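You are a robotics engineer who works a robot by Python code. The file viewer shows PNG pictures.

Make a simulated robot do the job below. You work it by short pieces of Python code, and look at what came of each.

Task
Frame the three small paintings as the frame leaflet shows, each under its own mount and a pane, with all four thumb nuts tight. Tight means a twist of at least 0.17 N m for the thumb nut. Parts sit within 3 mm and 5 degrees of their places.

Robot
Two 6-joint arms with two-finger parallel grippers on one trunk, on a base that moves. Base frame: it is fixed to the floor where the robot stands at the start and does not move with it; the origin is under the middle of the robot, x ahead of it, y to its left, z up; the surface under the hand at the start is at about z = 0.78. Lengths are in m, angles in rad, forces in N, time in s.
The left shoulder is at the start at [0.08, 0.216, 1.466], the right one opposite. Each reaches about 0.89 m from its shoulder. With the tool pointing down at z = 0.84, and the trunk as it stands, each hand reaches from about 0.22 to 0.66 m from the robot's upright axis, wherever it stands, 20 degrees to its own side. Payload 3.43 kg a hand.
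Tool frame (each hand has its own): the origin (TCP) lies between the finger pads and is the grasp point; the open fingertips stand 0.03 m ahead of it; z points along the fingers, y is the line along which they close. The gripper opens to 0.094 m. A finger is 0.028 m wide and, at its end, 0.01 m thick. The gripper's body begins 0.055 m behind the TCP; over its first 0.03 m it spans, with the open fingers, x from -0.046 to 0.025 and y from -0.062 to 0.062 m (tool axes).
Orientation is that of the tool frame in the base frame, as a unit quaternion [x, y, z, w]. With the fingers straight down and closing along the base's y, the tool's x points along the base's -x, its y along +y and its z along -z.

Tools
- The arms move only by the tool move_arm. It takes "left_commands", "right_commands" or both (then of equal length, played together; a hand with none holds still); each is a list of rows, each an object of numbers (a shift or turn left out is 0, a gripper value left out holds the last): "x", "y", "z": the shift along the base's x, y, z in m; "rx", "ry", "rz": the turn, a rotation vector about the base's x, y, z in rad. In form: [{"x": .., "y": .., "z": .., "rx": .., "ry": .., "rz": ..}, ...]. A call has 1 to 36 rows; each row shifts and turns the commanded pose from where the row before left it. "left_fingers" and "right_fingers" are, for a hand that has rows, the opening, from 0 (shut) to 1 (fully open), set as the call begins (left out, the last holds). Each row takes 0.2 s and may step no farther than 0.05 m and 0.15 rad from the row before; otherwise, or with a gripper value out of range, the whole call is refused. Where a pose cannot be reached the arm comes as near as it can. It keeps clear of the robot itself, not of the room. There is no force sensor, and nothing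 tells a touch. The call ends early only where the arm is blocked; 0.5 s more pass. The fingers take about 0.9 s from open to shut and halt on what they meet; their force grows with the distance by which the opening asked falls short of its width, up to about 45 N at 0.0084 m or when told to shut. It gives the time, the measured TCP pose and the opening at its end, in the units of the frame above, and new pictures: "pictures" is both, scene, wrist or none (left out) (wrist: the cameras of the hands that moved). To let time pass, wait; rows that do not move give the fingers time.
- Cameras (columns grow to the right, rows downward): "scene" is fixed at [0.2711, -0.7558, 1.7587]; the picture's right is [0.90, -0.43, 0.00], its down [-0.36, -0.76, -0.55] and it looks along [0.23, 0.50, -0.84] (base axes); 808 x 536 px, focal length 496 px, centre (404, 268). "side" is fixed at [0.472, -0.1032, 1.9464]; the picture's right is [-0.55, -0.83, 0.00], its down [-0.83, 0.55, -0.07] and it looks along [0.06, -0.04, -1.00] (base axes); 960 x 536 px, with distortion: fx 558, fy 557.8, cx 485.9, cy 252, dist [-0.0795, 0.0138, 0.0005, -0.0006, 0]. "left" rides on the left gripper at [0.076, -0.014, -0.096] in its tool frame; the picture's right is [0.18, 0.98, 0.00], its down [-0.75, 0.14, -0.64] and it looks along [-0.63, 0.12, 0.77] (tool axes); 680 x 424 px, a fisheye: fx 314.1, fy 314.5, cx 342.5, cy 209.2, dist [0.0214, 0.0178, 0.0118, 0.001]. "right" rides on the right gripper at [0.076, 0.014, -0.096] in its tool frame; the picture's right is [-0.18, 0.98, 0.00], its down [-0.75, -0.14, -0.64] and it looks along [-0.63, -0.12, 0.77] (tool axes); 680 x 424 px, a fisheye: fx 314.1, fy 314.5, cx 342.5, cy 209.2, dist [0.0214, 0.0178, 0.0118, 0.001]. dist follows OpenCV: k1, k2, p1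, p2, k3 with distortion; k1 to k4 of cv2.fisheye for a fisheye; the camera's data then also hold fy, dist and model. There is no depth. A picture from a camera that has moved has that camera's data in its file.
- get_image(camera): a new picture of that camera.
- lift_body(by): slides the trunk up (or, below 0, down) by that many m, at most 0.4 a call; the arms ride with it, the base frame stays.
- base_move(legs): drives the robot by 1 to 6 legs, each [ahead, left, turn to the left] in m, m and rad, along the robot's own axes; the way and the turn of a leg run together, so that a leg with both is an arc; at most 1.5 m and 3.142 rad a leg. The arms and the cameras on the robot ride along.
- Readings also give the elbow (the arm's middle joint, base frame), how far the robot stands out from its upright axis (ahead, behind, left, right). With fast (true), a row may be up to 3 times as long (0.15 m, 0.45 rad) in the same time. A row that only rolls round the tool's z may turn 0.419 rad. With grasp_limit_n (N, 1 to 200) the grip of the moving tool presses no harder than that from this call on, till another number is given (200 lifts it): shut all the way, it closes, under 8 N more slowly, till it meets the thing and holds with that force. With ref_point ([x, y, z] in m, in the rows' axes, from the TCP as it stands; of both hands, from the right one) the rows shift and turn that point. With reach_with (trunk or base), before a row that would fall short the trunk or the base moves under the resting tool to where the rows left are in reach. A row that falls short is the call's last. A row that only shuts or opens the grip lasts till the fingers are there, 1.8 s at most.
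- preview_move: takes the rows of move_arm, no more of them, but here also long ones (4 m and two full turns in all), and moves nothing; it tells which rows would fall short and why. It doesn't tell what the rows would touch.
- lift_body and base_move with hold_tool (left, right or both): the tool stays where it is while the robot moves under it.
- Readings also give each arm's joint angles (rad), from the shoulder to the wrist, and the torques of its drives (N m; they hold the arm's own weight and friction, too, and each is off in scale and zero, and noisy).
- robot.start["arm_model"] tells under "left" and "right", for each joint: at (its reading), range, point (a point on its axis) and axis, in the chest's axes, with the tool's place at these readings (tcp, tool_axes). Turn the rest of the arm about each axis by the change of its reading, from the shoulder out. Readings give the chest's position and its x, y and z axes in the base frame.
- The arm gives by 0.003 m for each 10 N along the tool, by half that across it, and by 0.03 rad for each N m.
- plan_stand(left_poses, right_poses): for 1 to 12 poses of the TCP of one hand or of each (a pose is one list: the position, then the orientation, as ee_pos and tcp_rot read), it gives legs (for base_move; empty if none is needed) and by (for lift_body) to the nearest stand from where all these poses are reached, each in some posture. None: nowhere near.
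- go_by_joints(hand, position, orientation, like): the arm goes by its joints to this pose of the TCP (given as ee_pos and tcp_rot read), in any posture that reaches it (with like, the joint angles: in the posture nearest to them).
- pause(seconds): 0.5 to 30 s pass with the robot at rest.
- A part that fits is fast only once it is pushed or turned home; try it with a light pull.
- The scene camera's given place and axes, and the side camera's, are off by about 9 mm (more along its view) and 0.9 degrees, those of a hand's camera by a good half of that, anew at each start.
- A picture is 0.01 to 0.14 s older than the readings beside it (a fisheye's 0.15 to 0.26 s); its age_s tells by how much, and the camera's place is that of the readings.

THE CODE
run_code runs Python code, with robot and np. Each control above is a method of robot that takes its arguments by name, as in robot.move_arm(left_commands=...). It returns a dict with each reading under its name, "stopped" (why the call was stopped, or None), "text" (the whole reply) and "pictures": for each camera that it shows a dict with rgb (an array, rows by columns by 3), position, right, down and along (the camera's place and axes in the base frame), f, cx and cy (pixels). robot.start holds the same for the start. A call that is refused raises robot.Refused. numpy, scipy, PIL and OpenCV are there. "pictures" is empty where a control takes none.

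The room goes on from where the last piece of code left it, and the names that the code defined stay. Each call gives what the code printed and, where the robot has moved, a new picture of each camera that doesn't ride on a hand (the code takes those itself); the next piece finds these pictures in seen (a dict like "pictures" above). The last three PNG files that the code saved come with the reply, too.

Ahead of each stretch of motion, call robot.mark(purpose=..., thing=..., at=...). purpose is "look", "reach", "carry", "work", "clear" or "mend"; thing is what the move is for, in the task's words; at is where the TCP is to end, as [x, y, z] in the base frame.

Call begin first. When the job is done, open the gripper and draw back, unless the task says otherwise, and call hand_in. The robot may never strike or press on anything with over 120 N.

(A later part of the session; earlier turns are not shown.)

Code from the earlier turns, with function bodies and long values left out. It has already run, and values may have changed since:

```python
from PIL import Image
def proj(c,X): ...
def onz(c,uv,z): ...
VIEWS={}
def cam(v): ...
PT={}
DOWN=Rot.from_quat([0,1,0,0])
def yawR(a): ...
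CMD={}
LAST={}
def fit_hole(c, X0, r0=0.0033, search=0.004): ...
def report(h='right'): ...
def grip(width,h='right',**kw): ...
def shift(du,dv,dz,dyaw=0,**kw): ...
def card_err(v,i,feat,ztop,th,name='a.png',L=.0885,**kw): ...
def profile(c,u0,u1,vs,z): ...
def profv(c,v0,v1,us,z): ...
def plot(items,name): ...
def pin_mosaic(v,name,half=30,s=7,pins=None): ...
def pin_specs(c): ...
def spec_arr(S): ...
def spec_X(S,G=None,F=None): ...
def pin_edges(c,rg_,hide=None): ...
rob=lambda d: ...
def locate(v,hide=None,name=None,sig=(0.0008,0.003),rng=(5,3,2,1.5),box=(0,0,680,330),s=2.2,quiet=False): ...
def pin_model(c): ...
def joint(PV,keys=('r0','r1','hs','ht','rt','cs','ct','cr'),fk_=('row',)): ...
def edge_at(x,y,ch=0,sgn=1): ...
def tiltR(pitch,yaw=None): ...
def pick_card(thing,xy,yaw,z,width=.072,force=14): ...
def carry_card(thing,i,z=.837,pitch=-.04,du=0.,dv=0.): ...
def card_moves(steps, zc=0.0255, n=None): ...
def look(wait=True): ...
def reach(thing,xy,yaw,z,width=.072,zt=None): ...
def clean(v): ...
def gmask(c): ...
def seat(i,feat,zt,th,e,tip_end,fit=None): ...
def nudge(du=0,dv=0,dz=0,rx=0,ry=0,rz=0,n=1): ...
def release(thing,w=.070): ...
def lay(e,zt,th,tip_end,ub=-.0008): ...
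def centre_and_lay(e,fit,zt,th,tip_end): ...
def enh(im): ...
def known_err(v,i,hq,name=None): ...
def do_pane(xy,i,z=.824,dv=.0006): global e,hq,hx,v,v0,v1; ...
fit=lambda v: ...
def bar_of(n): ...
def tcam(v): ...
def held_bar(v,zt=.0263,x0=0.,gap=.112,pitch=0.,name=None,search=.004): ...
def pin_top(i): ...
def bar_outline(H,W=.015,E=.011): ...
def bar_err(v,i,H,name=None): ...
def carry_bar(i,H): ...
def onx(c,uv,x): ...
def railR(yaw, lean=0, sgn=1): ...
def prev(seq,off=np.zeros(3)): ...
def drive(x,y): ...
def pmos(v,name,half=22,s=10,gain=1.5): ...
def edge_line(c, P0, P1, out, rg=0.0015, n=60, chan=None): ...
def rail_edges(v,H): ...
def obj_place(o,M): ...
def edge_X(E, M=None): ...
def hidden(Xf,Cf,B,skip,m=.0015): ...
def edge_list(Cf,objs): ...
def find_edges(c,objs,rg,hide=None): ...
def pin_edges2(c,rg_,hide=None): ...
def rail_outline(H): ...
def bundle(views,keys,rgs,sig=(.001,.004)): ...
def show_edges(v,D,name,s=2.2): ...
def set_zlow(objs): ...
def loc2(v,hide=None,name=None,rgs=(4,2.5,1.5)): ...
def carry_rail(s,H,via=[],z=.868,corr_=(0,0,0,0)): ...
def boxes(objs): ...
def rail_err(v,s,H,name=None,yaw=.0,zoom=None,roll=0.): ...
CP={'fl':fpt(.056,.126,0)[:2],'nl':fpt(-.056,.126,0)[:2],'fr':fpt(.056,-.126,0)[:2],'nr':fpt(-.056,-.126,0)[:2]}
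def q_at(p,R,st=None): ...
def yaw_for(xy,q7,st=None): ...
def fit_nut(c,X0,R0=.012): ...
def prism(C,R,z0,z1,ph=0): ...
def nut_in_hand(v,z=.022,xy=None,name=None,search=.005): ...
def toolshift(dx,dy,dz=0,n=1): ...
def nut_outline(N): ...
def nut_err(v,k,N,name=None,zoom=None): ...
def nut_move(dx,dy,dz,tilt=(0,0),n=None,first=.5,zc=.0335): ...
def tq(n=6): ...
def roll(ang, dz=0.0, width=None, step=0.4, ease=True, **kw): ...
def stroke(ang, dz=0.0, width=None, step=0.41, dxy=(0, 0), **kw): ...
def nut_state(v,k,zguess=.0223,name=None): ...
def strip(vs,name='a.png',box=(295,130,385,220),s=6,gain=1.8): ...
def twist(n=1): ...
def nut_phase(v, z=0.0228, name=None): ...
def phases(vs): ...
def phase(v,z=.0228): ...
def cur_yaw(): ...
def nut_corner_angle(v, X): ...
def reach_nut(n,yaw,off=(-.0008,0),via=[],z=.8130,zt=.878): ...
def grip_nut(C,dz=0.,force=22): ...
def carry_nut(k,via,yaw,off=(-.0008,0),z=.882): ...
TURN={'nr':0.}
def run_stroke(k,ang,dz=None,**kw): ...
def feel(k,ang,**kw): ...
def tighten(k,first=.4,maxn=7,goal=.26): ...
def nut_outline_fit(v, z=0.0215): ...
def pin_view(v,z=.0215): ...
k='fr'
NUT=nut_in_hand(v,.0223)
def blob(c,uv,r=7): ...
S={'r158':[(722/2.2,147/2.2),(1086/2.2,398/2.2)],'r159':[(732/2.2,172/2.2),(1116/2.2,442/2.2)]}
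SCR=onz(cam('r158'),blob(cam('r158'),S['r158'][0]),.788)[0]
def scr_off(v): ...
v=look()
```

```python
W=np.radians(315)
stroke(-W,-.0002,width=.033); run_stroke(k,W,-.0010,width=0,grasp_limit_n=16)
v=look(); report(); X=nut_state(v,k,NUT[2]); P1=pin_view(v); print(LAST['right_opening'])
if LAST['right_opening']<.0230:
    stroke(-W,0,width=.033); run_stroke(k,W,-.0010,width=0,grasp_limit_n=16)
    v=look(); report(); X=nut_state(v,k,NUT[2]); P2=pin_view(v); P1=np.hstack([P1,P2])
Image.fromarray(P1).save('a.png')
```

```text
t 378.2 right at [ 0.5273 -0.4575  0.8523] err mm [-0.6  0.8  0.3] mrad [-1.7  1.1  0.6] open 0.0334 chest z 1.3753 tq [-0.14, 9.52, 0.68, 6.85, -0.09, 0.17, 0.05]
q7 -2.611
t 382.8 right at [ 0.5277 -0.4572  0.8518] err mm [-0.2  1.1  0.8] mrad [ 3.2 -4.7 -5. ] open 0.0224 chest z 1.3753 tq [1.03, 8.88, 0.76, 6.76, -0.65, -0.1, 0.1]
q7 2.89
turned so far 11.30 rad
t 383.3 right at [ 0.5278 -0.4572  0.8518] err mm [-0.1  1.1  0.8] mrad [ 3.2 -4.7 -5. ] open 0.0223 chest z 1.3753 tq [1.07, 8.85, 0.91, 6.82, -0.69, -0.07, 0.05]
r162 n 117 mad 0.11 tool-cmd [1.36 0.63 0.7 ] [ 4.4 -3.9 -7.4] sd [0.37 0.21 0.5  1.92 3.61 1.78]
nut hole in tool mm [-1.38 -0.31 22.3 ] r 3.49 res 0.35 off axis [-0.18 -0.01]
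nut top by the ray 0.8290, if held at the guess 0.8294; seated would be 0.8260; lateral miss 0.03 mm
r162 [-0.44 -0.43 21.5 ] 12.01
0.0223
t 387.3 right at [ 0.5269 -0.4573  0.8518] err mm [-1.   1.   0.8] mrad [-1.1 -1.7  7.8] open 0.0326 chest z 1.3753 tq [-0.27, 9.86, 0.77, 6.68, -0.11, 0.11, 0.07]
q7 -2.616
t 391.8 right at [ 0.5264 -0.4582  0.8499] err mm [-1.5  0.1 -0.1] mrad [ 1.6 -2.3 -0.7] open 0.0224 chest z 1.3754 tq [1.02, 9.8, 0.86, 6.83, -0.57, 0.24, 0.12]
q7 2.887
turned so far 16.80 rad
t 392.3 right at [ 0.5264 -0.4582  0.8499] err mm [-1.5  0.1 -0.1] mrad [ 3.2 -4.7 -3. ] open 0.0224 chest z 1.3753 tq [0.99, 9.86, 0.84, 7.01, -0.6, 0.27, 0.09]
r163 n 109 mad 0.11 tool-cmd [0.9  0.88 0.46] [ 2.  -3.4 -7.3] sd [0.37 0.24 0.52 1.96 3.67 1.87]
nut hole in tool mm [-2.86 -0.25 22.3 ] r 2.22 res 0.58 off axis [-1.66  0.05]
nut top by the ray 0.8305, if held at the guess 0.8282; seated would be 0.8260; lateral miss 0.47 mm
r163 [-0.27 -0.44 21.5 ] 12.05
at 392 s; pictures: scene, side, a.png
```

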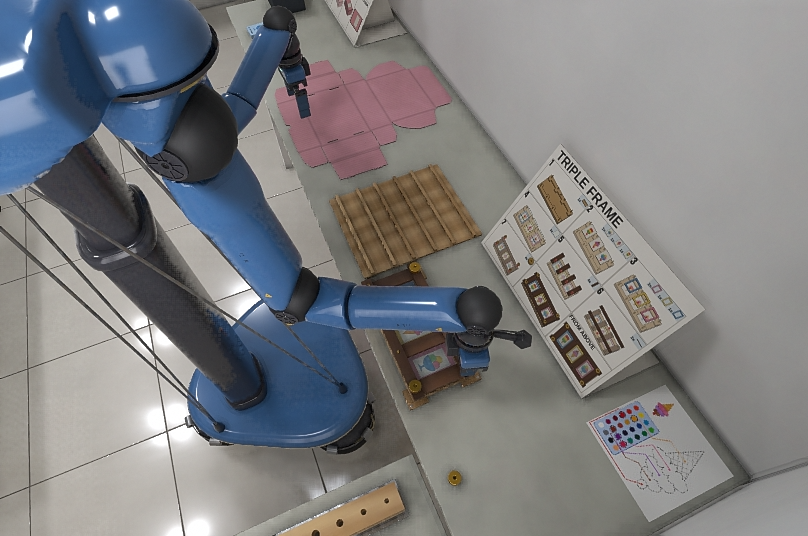

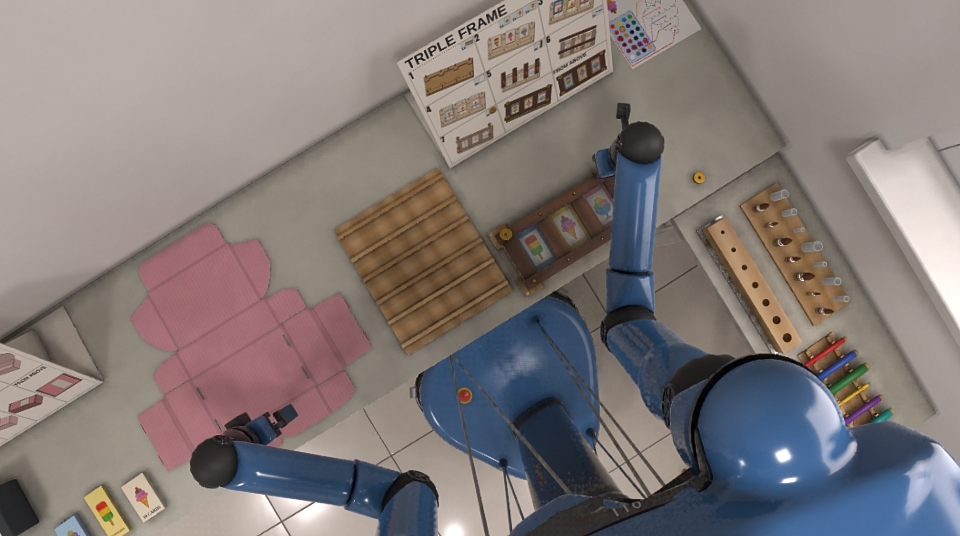

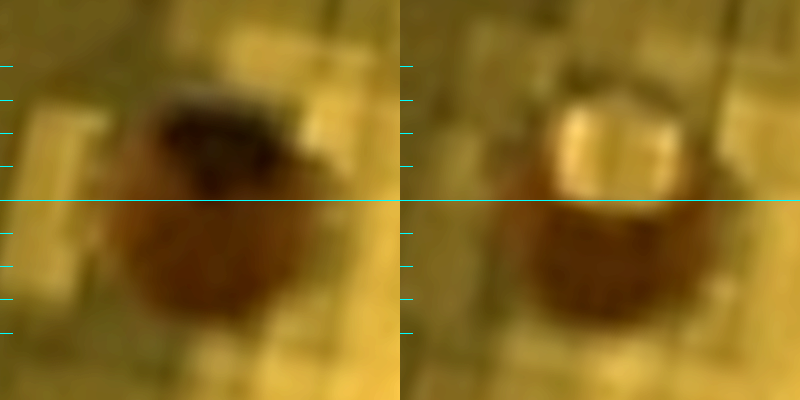

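```python
stroke(-W,0,width=.033); run_stroke(k,W,-.0009,width=0,grasp_limit_n=16)
v=look(); report(); X=nut_state(v,k,NUT[2]); P3=pin_view(v); 
old=[w for w in VIEWS if w[0]=='r' and w[1:].isdigit() and 146<=int(w[1:])<=156]
print([(w,np.round(VIEWS[w][0]['raw'][4][0][2],4)) for w in old])
Image.fromarray(np.hstack([P2,P3])).save('a.png')
```

```text
t 396.2 right at [ 0.5244 -0.4571  0.8496] err mm [-3.5  1.2 -0.4] mrad [-1.1 -1.7 -2.2] open 0.0330 chest z 1.3753 tq [-0.23, 8.96, 0.86, 6.62, -0.1, 0.08, 0.09]
q7 -2.609
t 400.6 right at [ 0.5252 -0.4558  0.8491] err mm [-2.7  2.5 -0. ] mrad [ 3.9 -0.7  3.3] open 0.0225 chest z 1.3754 tq [1.32, 9.77, 0.72, 6.58, -0.71, 0.22, 0.1]
q7 2.885
turned so far 22.29 rad
t 401.1 right at [ 0.5252 -0.4559  0.8491] err mm [-2.7  2.4 -0. ] mrad [ 3.9 -0.7  1.3] open 0.0225 chest z 1.3753 tq [0.9, 9.59, 0.73, 6.94, -0.62, 0.25, 0.08]
r164 n 70 mad 0.13 tool-cmd [-1.83  1.05  0.09] [ 1.9 -0.6  0.8] sd [0.72 0.25 0.53 2.   3.6  2.88]
nut hole in tool mm [-1.47 -0.27 22.3 ] r 3.50 res 0.45 off axis [-0.27  0.03]
nut top by the ray 0.8309, if held at the guess 0.8269; seated would be 0.8260; lateral miss 1.53 mm
r164 [-0.43 -0.53 21.5 ] 12.13
[('r146', np.float64(0.8541)), ('r147', np.float64(0.8528)), ('r148', np.float64(0.8511)), ('r149', np.float64(0.8501)), ('r150', np.float64(0.8491)), ('r151', np.float64(0.849)), ('r152', np.float64(0.8484)), ('r153', np.float64(0.8489)), ('r154', np.float64(0.8485)), ('r155', np.float64(0.8485)), ('r156', np.float64(0.813))]
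at 401 s; pictures: scene, side, a.png
```

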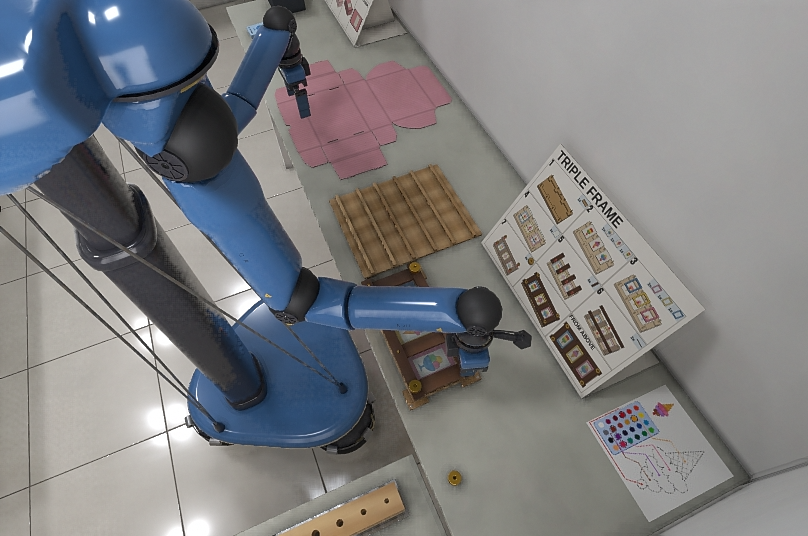

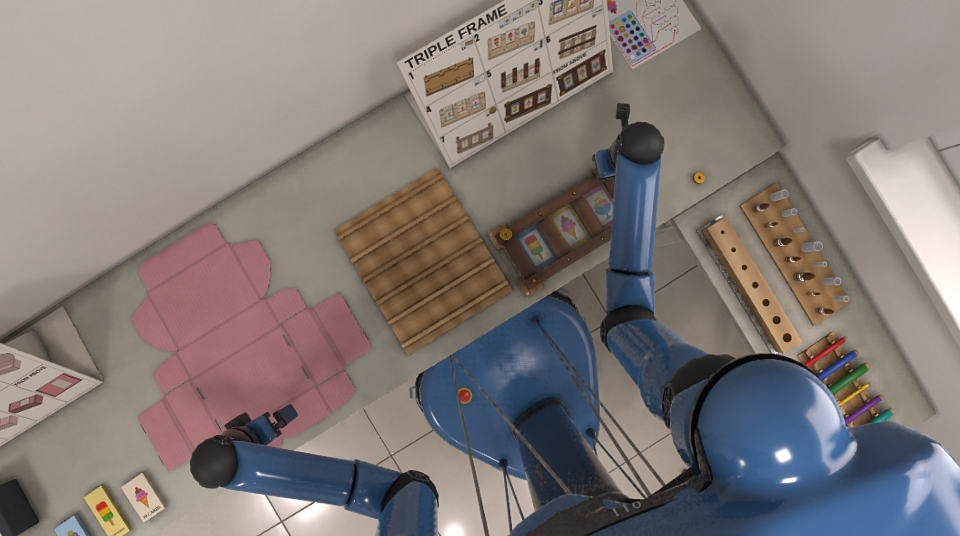

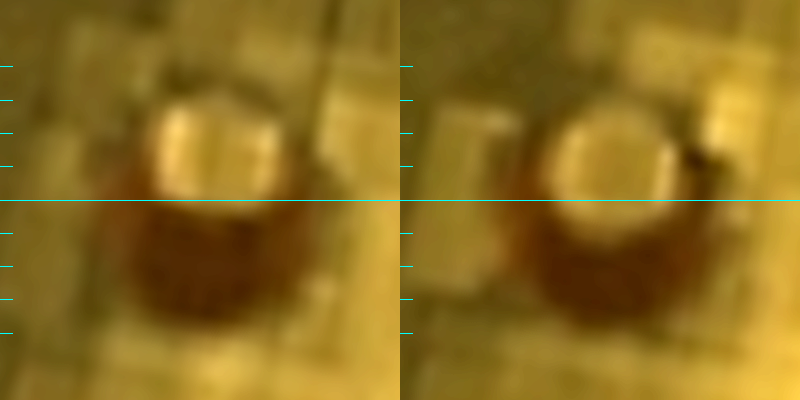

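```python
A=[pin_view(w) for w in ('r149','r150','r151','r152')]; B=[pin_view(w) for w in ('r153','r155','r163','r164')]
Image.fromarray(np.vstack([np.hstack(A),np.hstack(B)])).save('a.png')
for w in ('r147','r148','r149','r150','r151','r152','r153','r155','r161','r162','r163','r164'): print(w,np.round(cam(w)['tool'][0][2],4))
```

```text
r149 [-1.38 -0.31 21.5 ] 12.32
r150 [-1.31 -0.43 21.5 ] 12.35
r151 [-1.71 -0.39 21.5 ] 12.33
r152 [-1.67 -0.43 21.5 ] 12.3
r153 [-0.54 -0.14 21.5 ] 12.26
r155 [ 0.32  0.26 21.5 ] 12.27
r163 [-0.27 -0.44 21.5 ] 12.05
r164 [-0.43 -0.53 21.5 ] 12.13
r147 0.8517
r148 0.851
r149 0.8497
r150 0.8482
r151 0.8488
r152 0.8469
r153 0.8501
r155 0.8492
r161 0.8517
r162 0.8517
r163 0.8505
r164 0.8492
at 401 s; pictures: a.png
```

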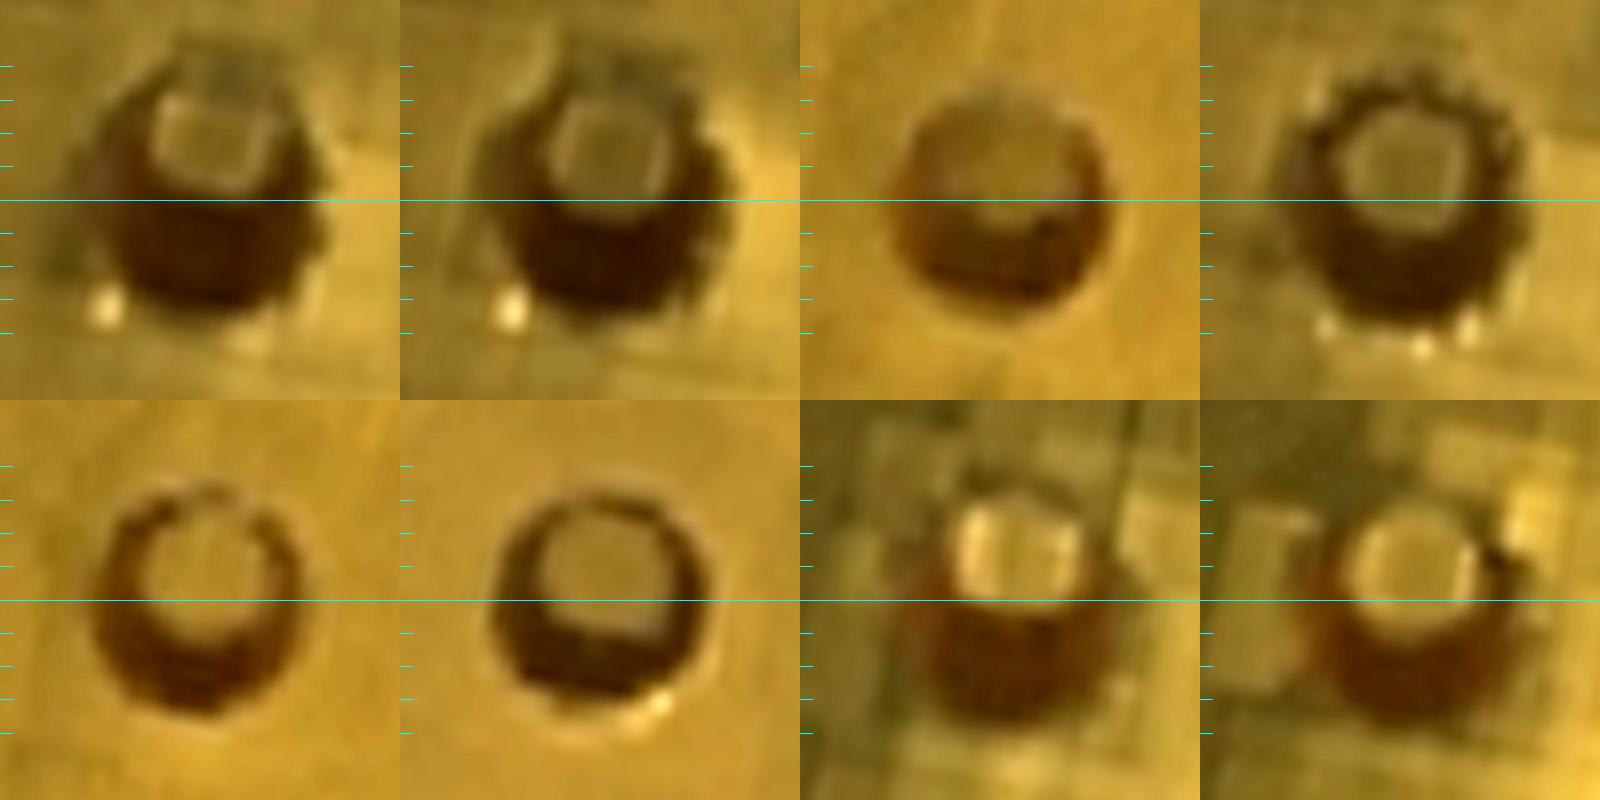

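```python
def snug(k,step=.3,nmax=16):
    for i in range(nmax):
        if LAST['right_joint angles'][6]+step>2.9: print('out of travel'); return None
        run_stroke(k,step,dz=0. if CMD['right'][0][2]<.8488 else None,step=.41)
        T_=LAST['right_joint torques'][6]
        if T_>.145 or LAST['right_opening']>.0231: 
            T2=twist(1); est=(T2[0]-.088+T2[1]-.012)/2; print('rising',T2,est,LAST['right_opening']); return est
    return None
stroke(-W,0,width=.033); run_stroke(k,.8,-.0001,width=0,grasp_limit_n=26)
print(LAST['right_opening'],LAST['right_joint torques'][6])
if LAST['right_joint torques'][6]<.145 and LAST['right_opening']<.0231: est=snug(k)
```

```text
t 405.2 right at [ 0.5249 -0.4586  0.8475] err mm [-3.  -0.3 -1.6] mrad [-1.7  1.1  5. ] open 0.0324 chest z 1.3753 tq [-0.54, 8.96, 0.72, 7.15, -0.1, 0.03, 0.1]
q7 -2.615
t 407.2 right at [ 0.5252 -0.4582  0.847 ] err mm [-2.7  0.1 -2. ] mrad [-2.8  0.5  1.5] open 0.0225 chest z 1.3757 tq [0.09, 9.32, 0.6, 7.26, -0.49, -0.38, 0.11]
q7 -1.808
turned so far 23.09 rad
0.0225 0.11
t 407.9 right at [ 0.5255 -0.4571  0.8476] err mm [-2.4  1.2 -1.3] mrad [-2.7  0.9 -4.4] open 0.0225 chest z 1.3758 tq [-0.12, 9.06, 0.69, 6.93, -0.04, 0.15, 0.07]
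q7 -1.504
turned so far 23.39 rad
t 408.4 right at [ 0.5254 -0.457   0.8476] err mm [-2.5  1.3 -1.3] mrad [-0.6  1.9 -0.2] open 0.0225 chest z 1.3757 tq [-0.32, 9.44, 0.89, 6.92, -0.04, 0.19, 0.02]
q7 -1.21
turned so far 23.69 rad
t 409.0 right at [ 0.5254 -0.4569  0.8475] err mm [-2.5  1.4 -1.3] mrad [-0.3  2.   0.1] open 0.0225 chest z 1.3757 tq [-0.24, 9.55, 0.91, 6.66, -0.04, 0.07, 0.06]
q7 -0.908
turned so far 23.99 rad
t 409.6 right at [ 0.5254 -0.4568  0.8475] err mm [-2.5  1.5 -1.3] mrad [ 0.  2. -3.] open 0.0225 chest z 1.3757 tq [1.11, 10.86, 0.81, 7.43, -0.42, 0.19, 0.07]
q7 -0.607
turned so far 24.29 rad
t 410.1 right at [ 0.5254 -0.4566  0.8475] err mm [-2.5  1.7 -1.3] mrad [ 2.3  1.7 -0.3] open 0.0225 chest z 1.3757 tq [1.41, 10.65, 0.8, 7.77, -0.59, 0.33, 0.13]
q7 -0.309
turned so far 24.59 rad
t 410.7 right at [ 0.5247 -0.4571  0.8465] err mm [-3.2  1.2 -2.3] mrad [ 1.9 -0.6 -2.4] open 0.0225 chest z 1.3757 tq [0.96, 10.77, 0.84, 7.83, -0.67, 0.24, 0.09]
q7 -0.007
turned so far 24.89 rad
t 411.3 right at [ 0.5248 -0.457   0.8465] err mm [-3.1  1.3 -2.3] mrad [-0.   0.   2.8] open 0.0225 chest z 1.3758 tq [1.28, 9.97, 0.81, 7.31, -0.65, 0.23, 0.17]
q7 0.288
turned so far 25.19 rad
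rising [0.17, 0.19] 0.13 0.0225
at 412 s; pictures: scene, side
```

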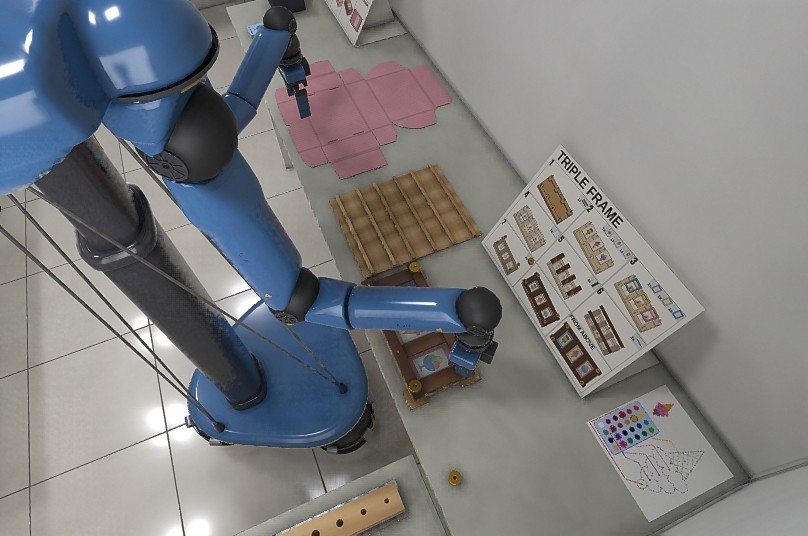

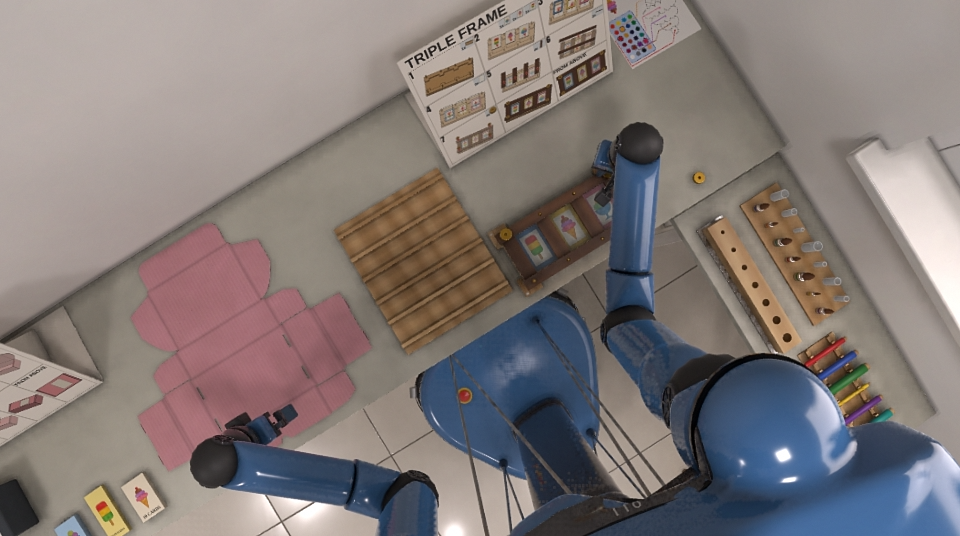

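```python
est=feel(k,.15,dz=0.,width=0,grasp_limit_n=28)
v=look(False); Image.fromarray(cam(v)['rgb']).resize((1360,848),Image.LANCZOS).save('a.png')
```

```text
t 412.6 right at [ 0.5249 -0.457   0.8465] err mm [-3.   1.3 -2.3] mrad [1.  1.7 3.3] open 0.0225 chest z 1.3758 tq [1.5, 9.62, 0.85, 7.53, -0.45, 0.37, 0.24]
q7 0.44
turned so far 25.34 rad
twist readings [0.24, 0.22] -> 0.18 N m opening 0.0225
at 413 s; pictures: scene, side, a.png
```

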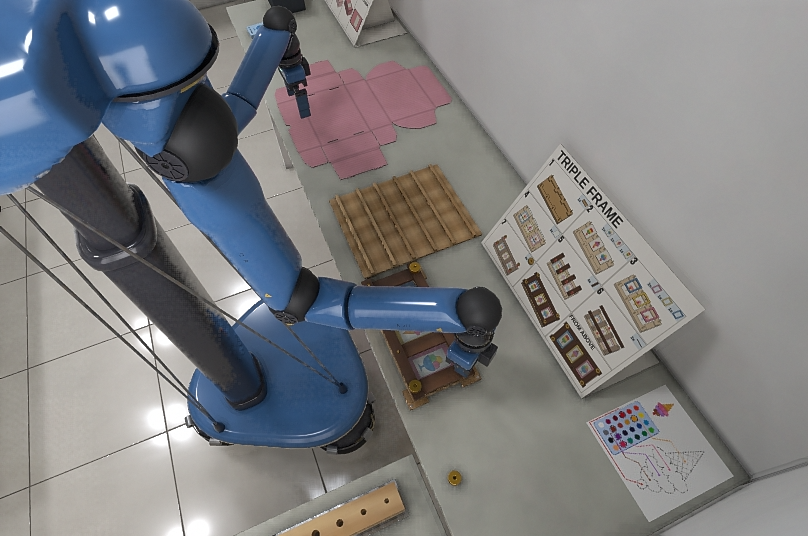

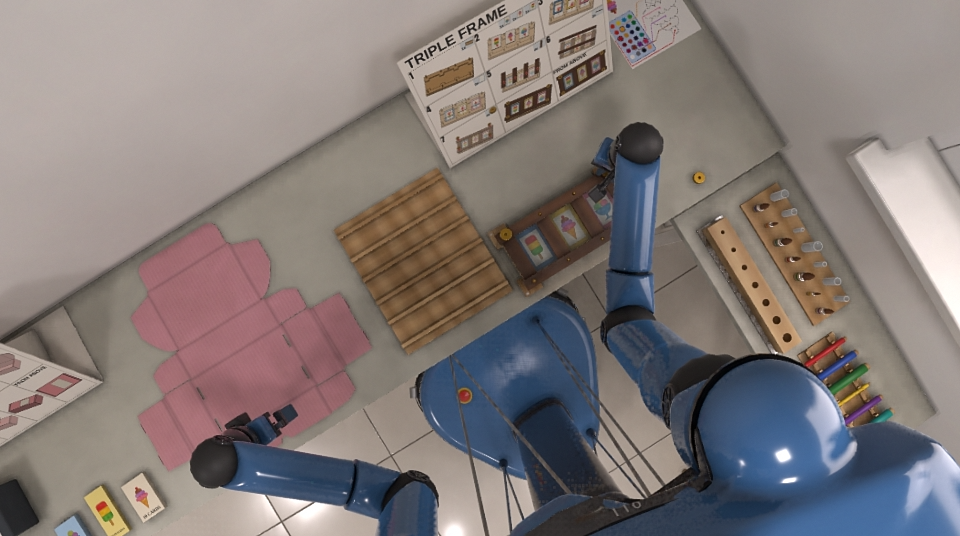

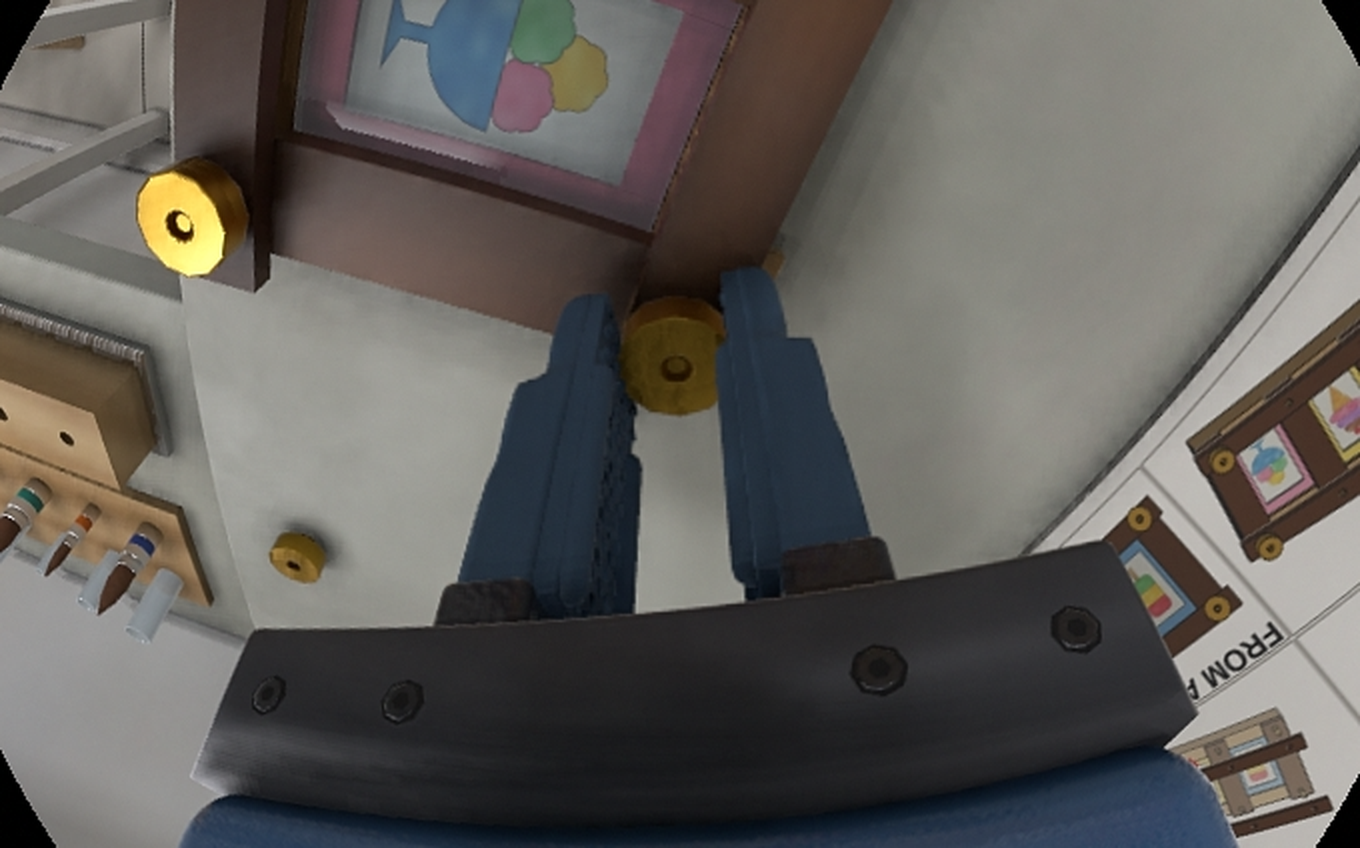

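```python
est=feel(k,.17,dz=0.)
```

```text
t 413.6 right at [ 0.525  -0.4571  0.8465] err mm [-2.9  1.2 -2.3] mrad [ 4.4 -0.7  6.8] open 0.0225 chest z 1.3757 tq [1.65, 10.67, 0.8, 7.37, -0.62, 0.27, 0.37]
q7 0.604
turned so far 25.51 rad
twist readings [0.37, 0.27] -> 0.27 N m opening 0.0225
at 414 s; pictures: scene, side
```

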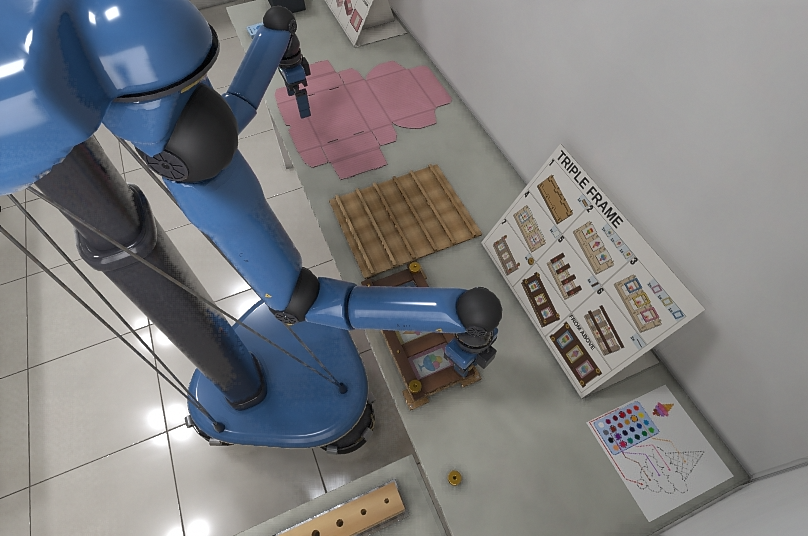

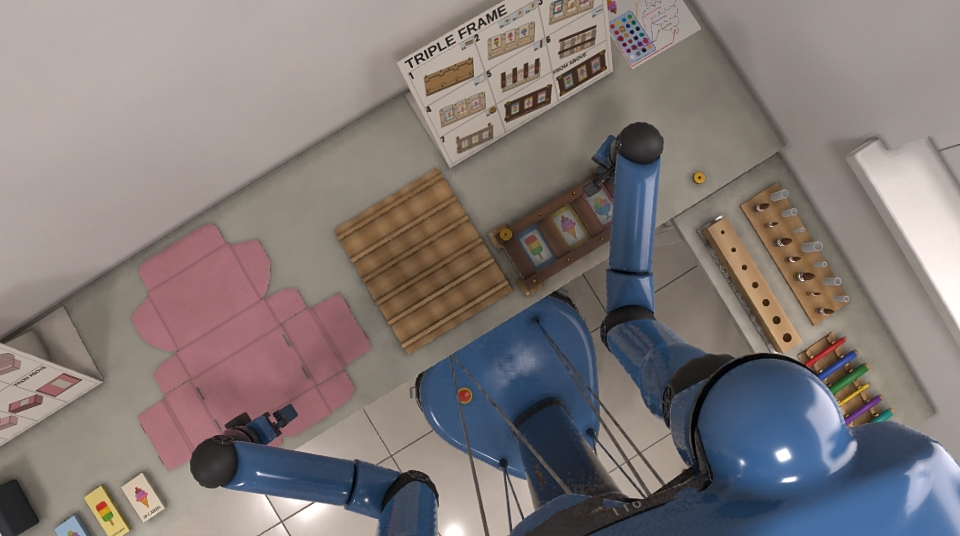

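```python
est=feel(k,.08,dz=0.)
print(cur_yaw(), yaw_for(CP['nl'],-2.9), yaw_for(PT['N3h2'][:2],-2.9))
for w in ('r156','r157'):
    X=fit_hole(cam(w),PT['N3h2'],search=.004); print(w,X, np.round((cam(w)['tool'][0]-VIEWS[w][0]['raw'][4][0])*1e3,2))
```

```text
t 414.6 right at [ 0.525  -0.4572  0.8465] err mm [-2.9  1.1 -2.3] mrad [ 4.4 -0.8 13.6] open 0.0225 chest z 1.3757 tq [1.58, 10.67, 0.73, 7.69, -0.6, 0.22, 0.42]
q7 0.677
turned so far 25.59 rad
twist readings [0.42, 0.35] -> 0.33 N m opening 0.0225
-1.3050034167101807 3.1088332406595645 1.788726286392772
r156 (array([ 0.4103, -0.6286,  0.79  ]), np.float64(0.0033216213564363464), 0.320971212483722) [-0.95  0.45  0.25]
r157 (array([ 0.4104, -0.6288,  0.79  ]), np.float64(0.0033353343754433783), 0.3219606452561295) [-1.09  0.53 -0.59]
at 415 s; pictures: scene, side
```

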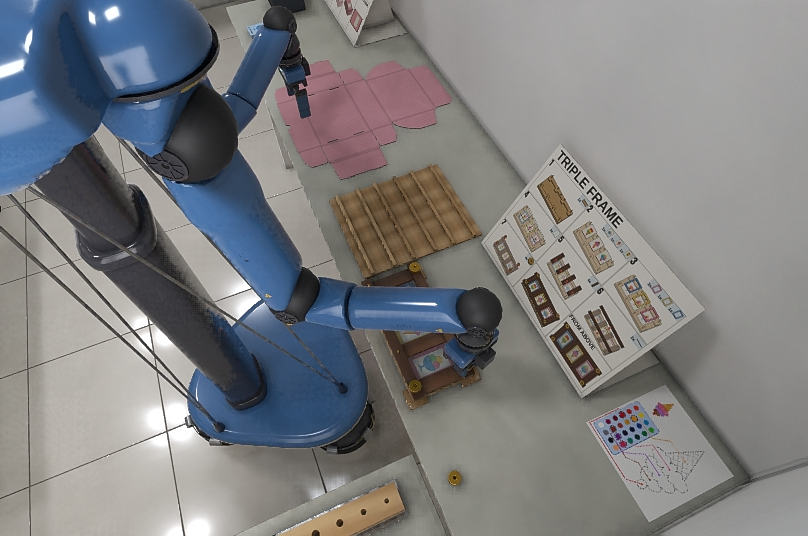

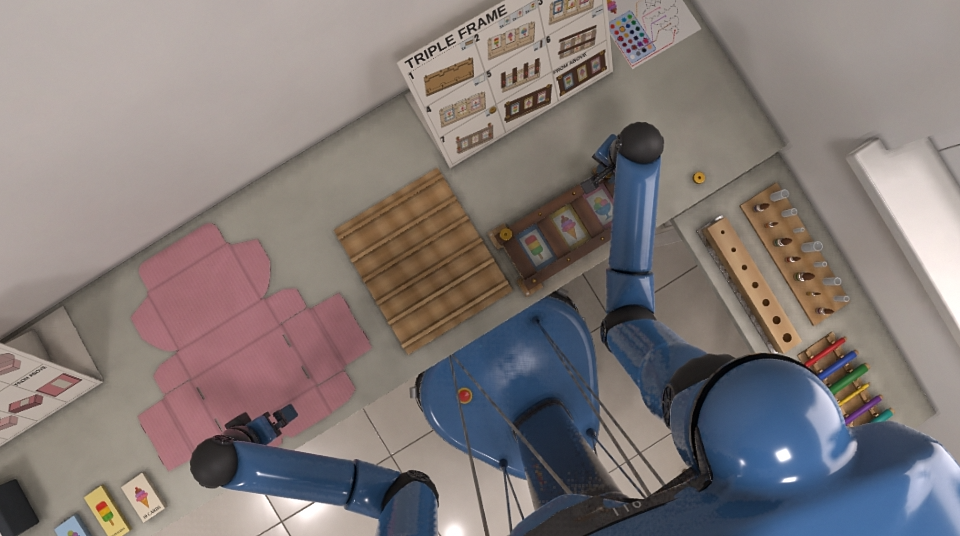

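```python
p=CMD['right'][0]; y0=cur_yaw(); ya=np.radians(83.5)
robot.mark(purpose='clear',thing='a thumb nut',at=[p[0],p[1],.878]); grip(.040)
v0,C=reach_nut('N3h2',ya,off=(-.0008,-.0003),via=[([p[0],p[1],.880],yawR(y0+.2)),([.465,-.550,.882],yawR(y0+.48*(ya-y0)))],z=.8128)
print(cam(v0)['tool'][0]); Image.fromarray(cam(v0)['rgb']).save('a.png')
```

```text
t 416.0 right at [ 0.5246 -0.4578  0.8476] err mm [-3.3  0.5 -1.2] mrad [ 4.  2. -2.] open 0.0405 chest z 1.3758 tq [-0.4, 9.21, 0.79, 6.89, -0.06, 0.01, 0.08]
t 420.9 right at [ 0.4085 -0.63    0.8133] err mm [-2.5  0.1  0.5] mrad [ 1.3 -1.5  0.3] open 0.0405 chest z 1.3764 tq [0.39, 11.5, 0.68, 7.34, -0.09, 0.21, 0.04]
nut hole in tool mm [-1.94 -0.77 23.  ] r 3.26 res 0.11 off axis [-0.74 -0.47]
[ 0.409  -0.6298  0.813 ]
at 421 s; pictures: scene, side, b.png, a.png
```

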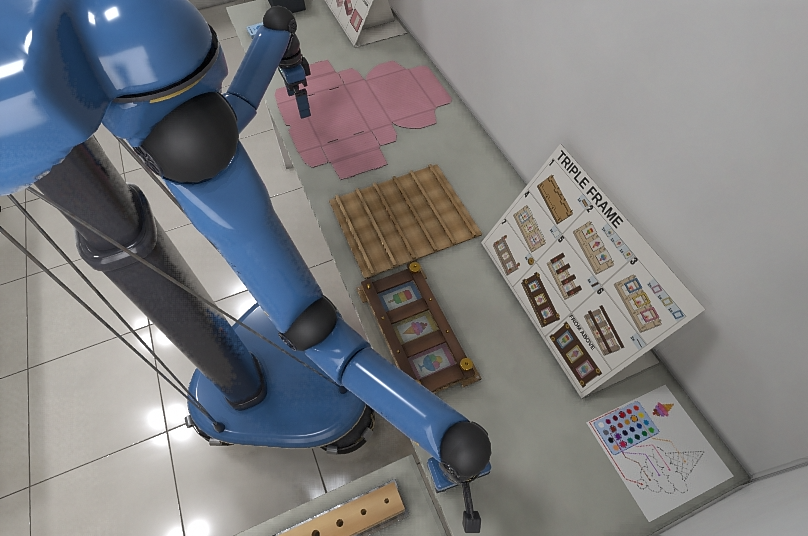

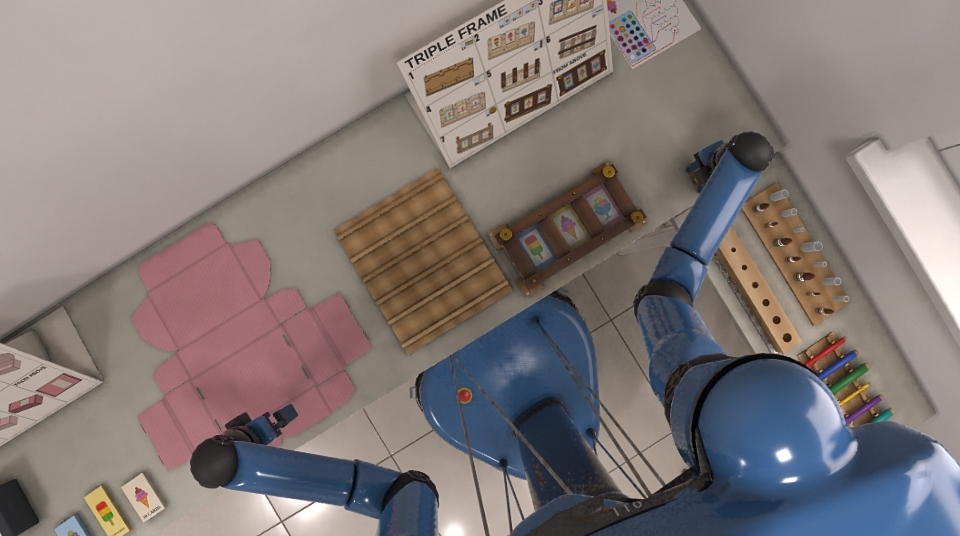

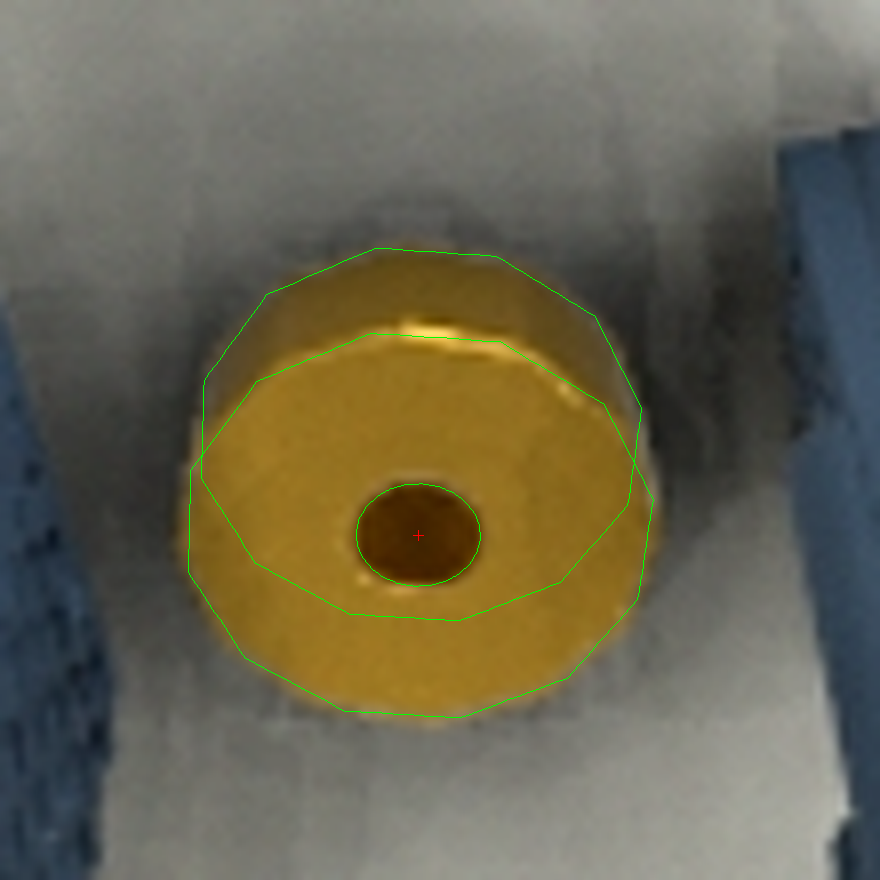

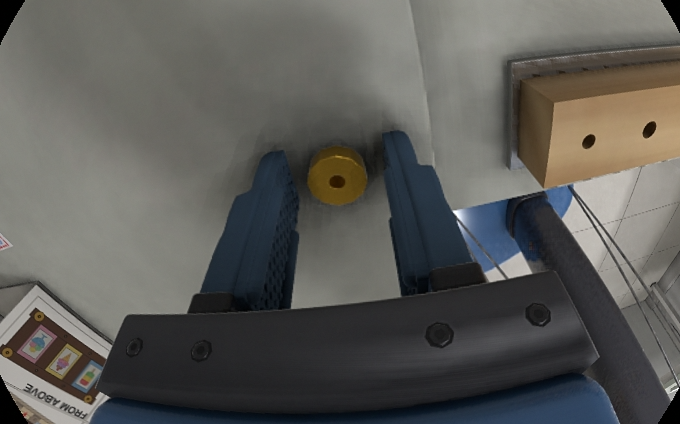

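```python
C=nut_in_hand(v0,.0226)
v1=grip_nut(C,-.0001); NUT=nut_in_hand(v1,.0224,name='b.png'); print(cam(v1)['tool'][0])
k='nl'; y1=yaw_for(CP[k],-2.9); p=CMD['right'][0]; y0=cur_yaw(); print(y0,y1)
print(prev([([p[0],p[1],.835],yawR(y0+.1)),([p[0]+.01,p[1]+.06,.882],yawR(y0+.3)),([.42,-.40,.885],yawR(y0+.55*(y1-y0))),(np.r_[CP[k],.882],yawR(y1))]))
```

```text
nut hole in tool mm [-1.67 -0.73 22.6 ] r 3.24 res 0.11 off axis [-0.47 -0.43]
t 423.6 right at [ 0.4087 -0.6299  0.8131] err mm [-2.7 -0.3  0.4] mrad [ 1.3 -1.5  0.3] open 0.0225 chest z 1.3763 tq [-0.23, 11.85, 0.76, 6.71, -0.09, 0.1, 0.07]
t 424.1 right at [ 0.4087 -0.6299  0.8131] err mm [-2.7 -0.3  0.4] mrad [ 1.3 -1.5  0.3] open 0.0225 chest z 1.3763 tq [-0.17, 11.86, 0.77, 6.82, -0.07, 0.1, 0.05]
nut hole in tool mm [-1.57 -0.38 22.4 ] r 3.21 res 0.10 off axis [-0.37 -0.08]
[ 0.4093 -0.6299  0.8132]
1.4573499254152649 3.1108568127608143
right hand would fall short: row 3, 4 (row 3: joint 6 at its end (1 is at the shoulder); short by 0.034 m and 0.122 rad; another posture of the arm reaches the last pose; with reach_with the robot looks for a place from which the rows are in reach)
at 424 s; pictures: scene, side, b.png
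```

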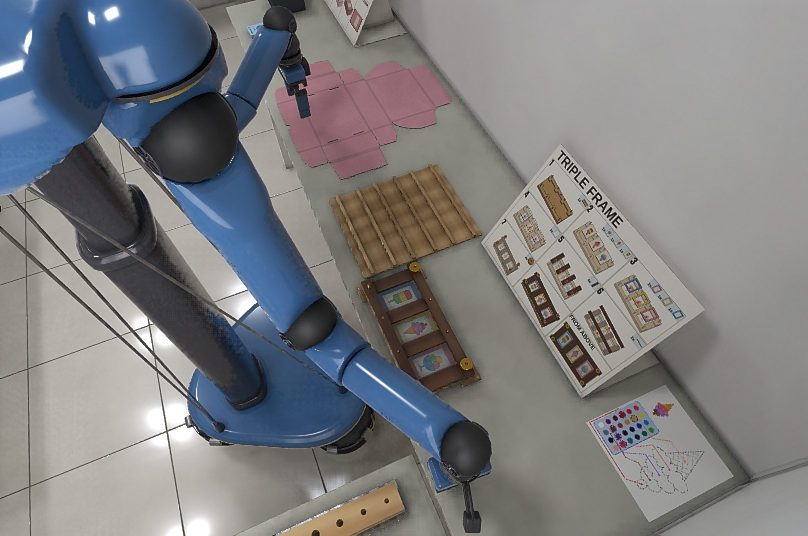

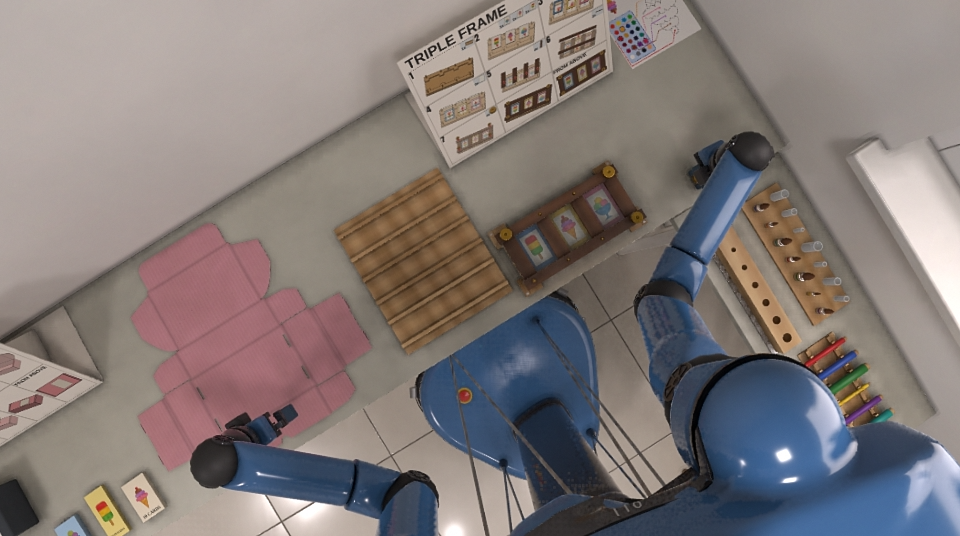

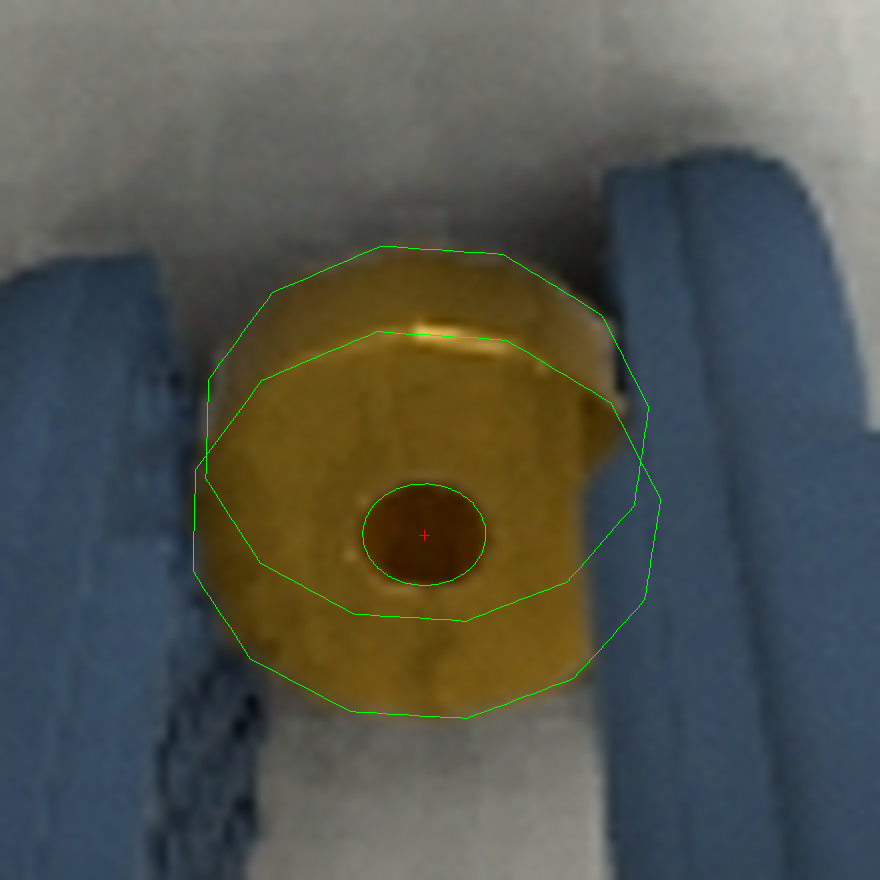

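```python
print([ (j['range']) for j in robot.start['arm_model']['right']['joints']] if 'joints' in robot.start['arm_model']['right'] else robot.start['arm_model']['right'])
print(LAST['chest position'],LAST['right_joint angles'])
for xyz in ([.42,-.40,.885],[.47,-.40,.885],[.47,-.30,.885],[.4236,-.2014,.882],[.4236,-.2014,.849],[.416,-.4533,.882],[.416,-.4533,.849]):
    print(xyz,np.round(q_at(xyz,DOWN),3))
print(prev([([p[0],p[1],.835],yawR(y0+.1)),([p[0]+.02,p[1]+.06,.880],yawR(y0+.3)),([.47,-.40,.880],yawR(y0+.55*(y1-y0))),(np.r_[CP[k],.882],yawR(y1)),(np.r_[CP[k],.849],yawR(y1))]))
```

```text
{'at': [0.02915, -0.04992, 0.0, 2.06036, -0.00017, -2.0101, -0.02932], 'range': [[-1.8675, 1.8675], [-1.15192, 2.16421], [0.0, 0.0], [0.03491, 2.56563], [-2.86234, 2.86234], [-2.00713, 2.00713], [-3.00197, 3.00197]], 'point': [[0.0797, -0.2156, 0.1021], [0.0797, -0.2156, 0.0002], [0.0743, -0.2155, -0.1084], [0.0986, -0.2162, -0.3636], [0.2063, -0.2193, -0.3538], [0.4016, -0.225, -0.2619], [0.4016, -0.225, -0.3319]], 'axis': [[0.0002, 0.0, -1.0], [-0.0291, -0.9996, 0.0], [0.0, 0.0, 0.0], [-0.0291, -0.9996, 0.0], [0.9044, -0.0264, 0.4258], [-0.0292, -0.9996, 0.0001], [0.0006, -0.0001, -1.0]], 'slides': [False, False, False, False, False, False, False], 'tcp': [0.4017, -0.225, -0.4669], 'tool_axes': [[-1.0, -0.0001, -0.0006], [-0.0001, 1.0, -0.0001], [0.0006, -0.0001, -1.0]]}
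[0.1418, -0.029, 1.3763] [1.131, 0.199, 0.0, 1.456, 0.002, -1.658, -2.578]
[0.42, -0.4, 0.885] [ 0.664 -0.265  0.     2.182 -0.    -1.917 -0.665]
[0.47, -0.4, 0.885] [ 0.559 -0.149  0.     2.08  -0.    -1.931 -0.559]
[0.47, -0.3, 0.885] [ 0.219 -0.258  0.     2.176 -0.    -1.919 -0.219]
[0.4236, -0.2014, 0.882] [-0.211 -0.402  0.     2.273 -0.    -1.871  0.211]
[0.4236, -0.2014, 0.849] [-0.211 -0.415  0.     2.177 -0.    -1.762  0.211]
[0.416, -0.4533, 0.882] [ 0.821 -0.173  0.     2.093 -0.    -1.92  -0.821]
[0.416, -0.4533, 0.849] [ 0.821 -0.189  0.     2.003 -0.    -1.814 -0.821]
every row is in reach
at 424 s; pictures: scene, side
```

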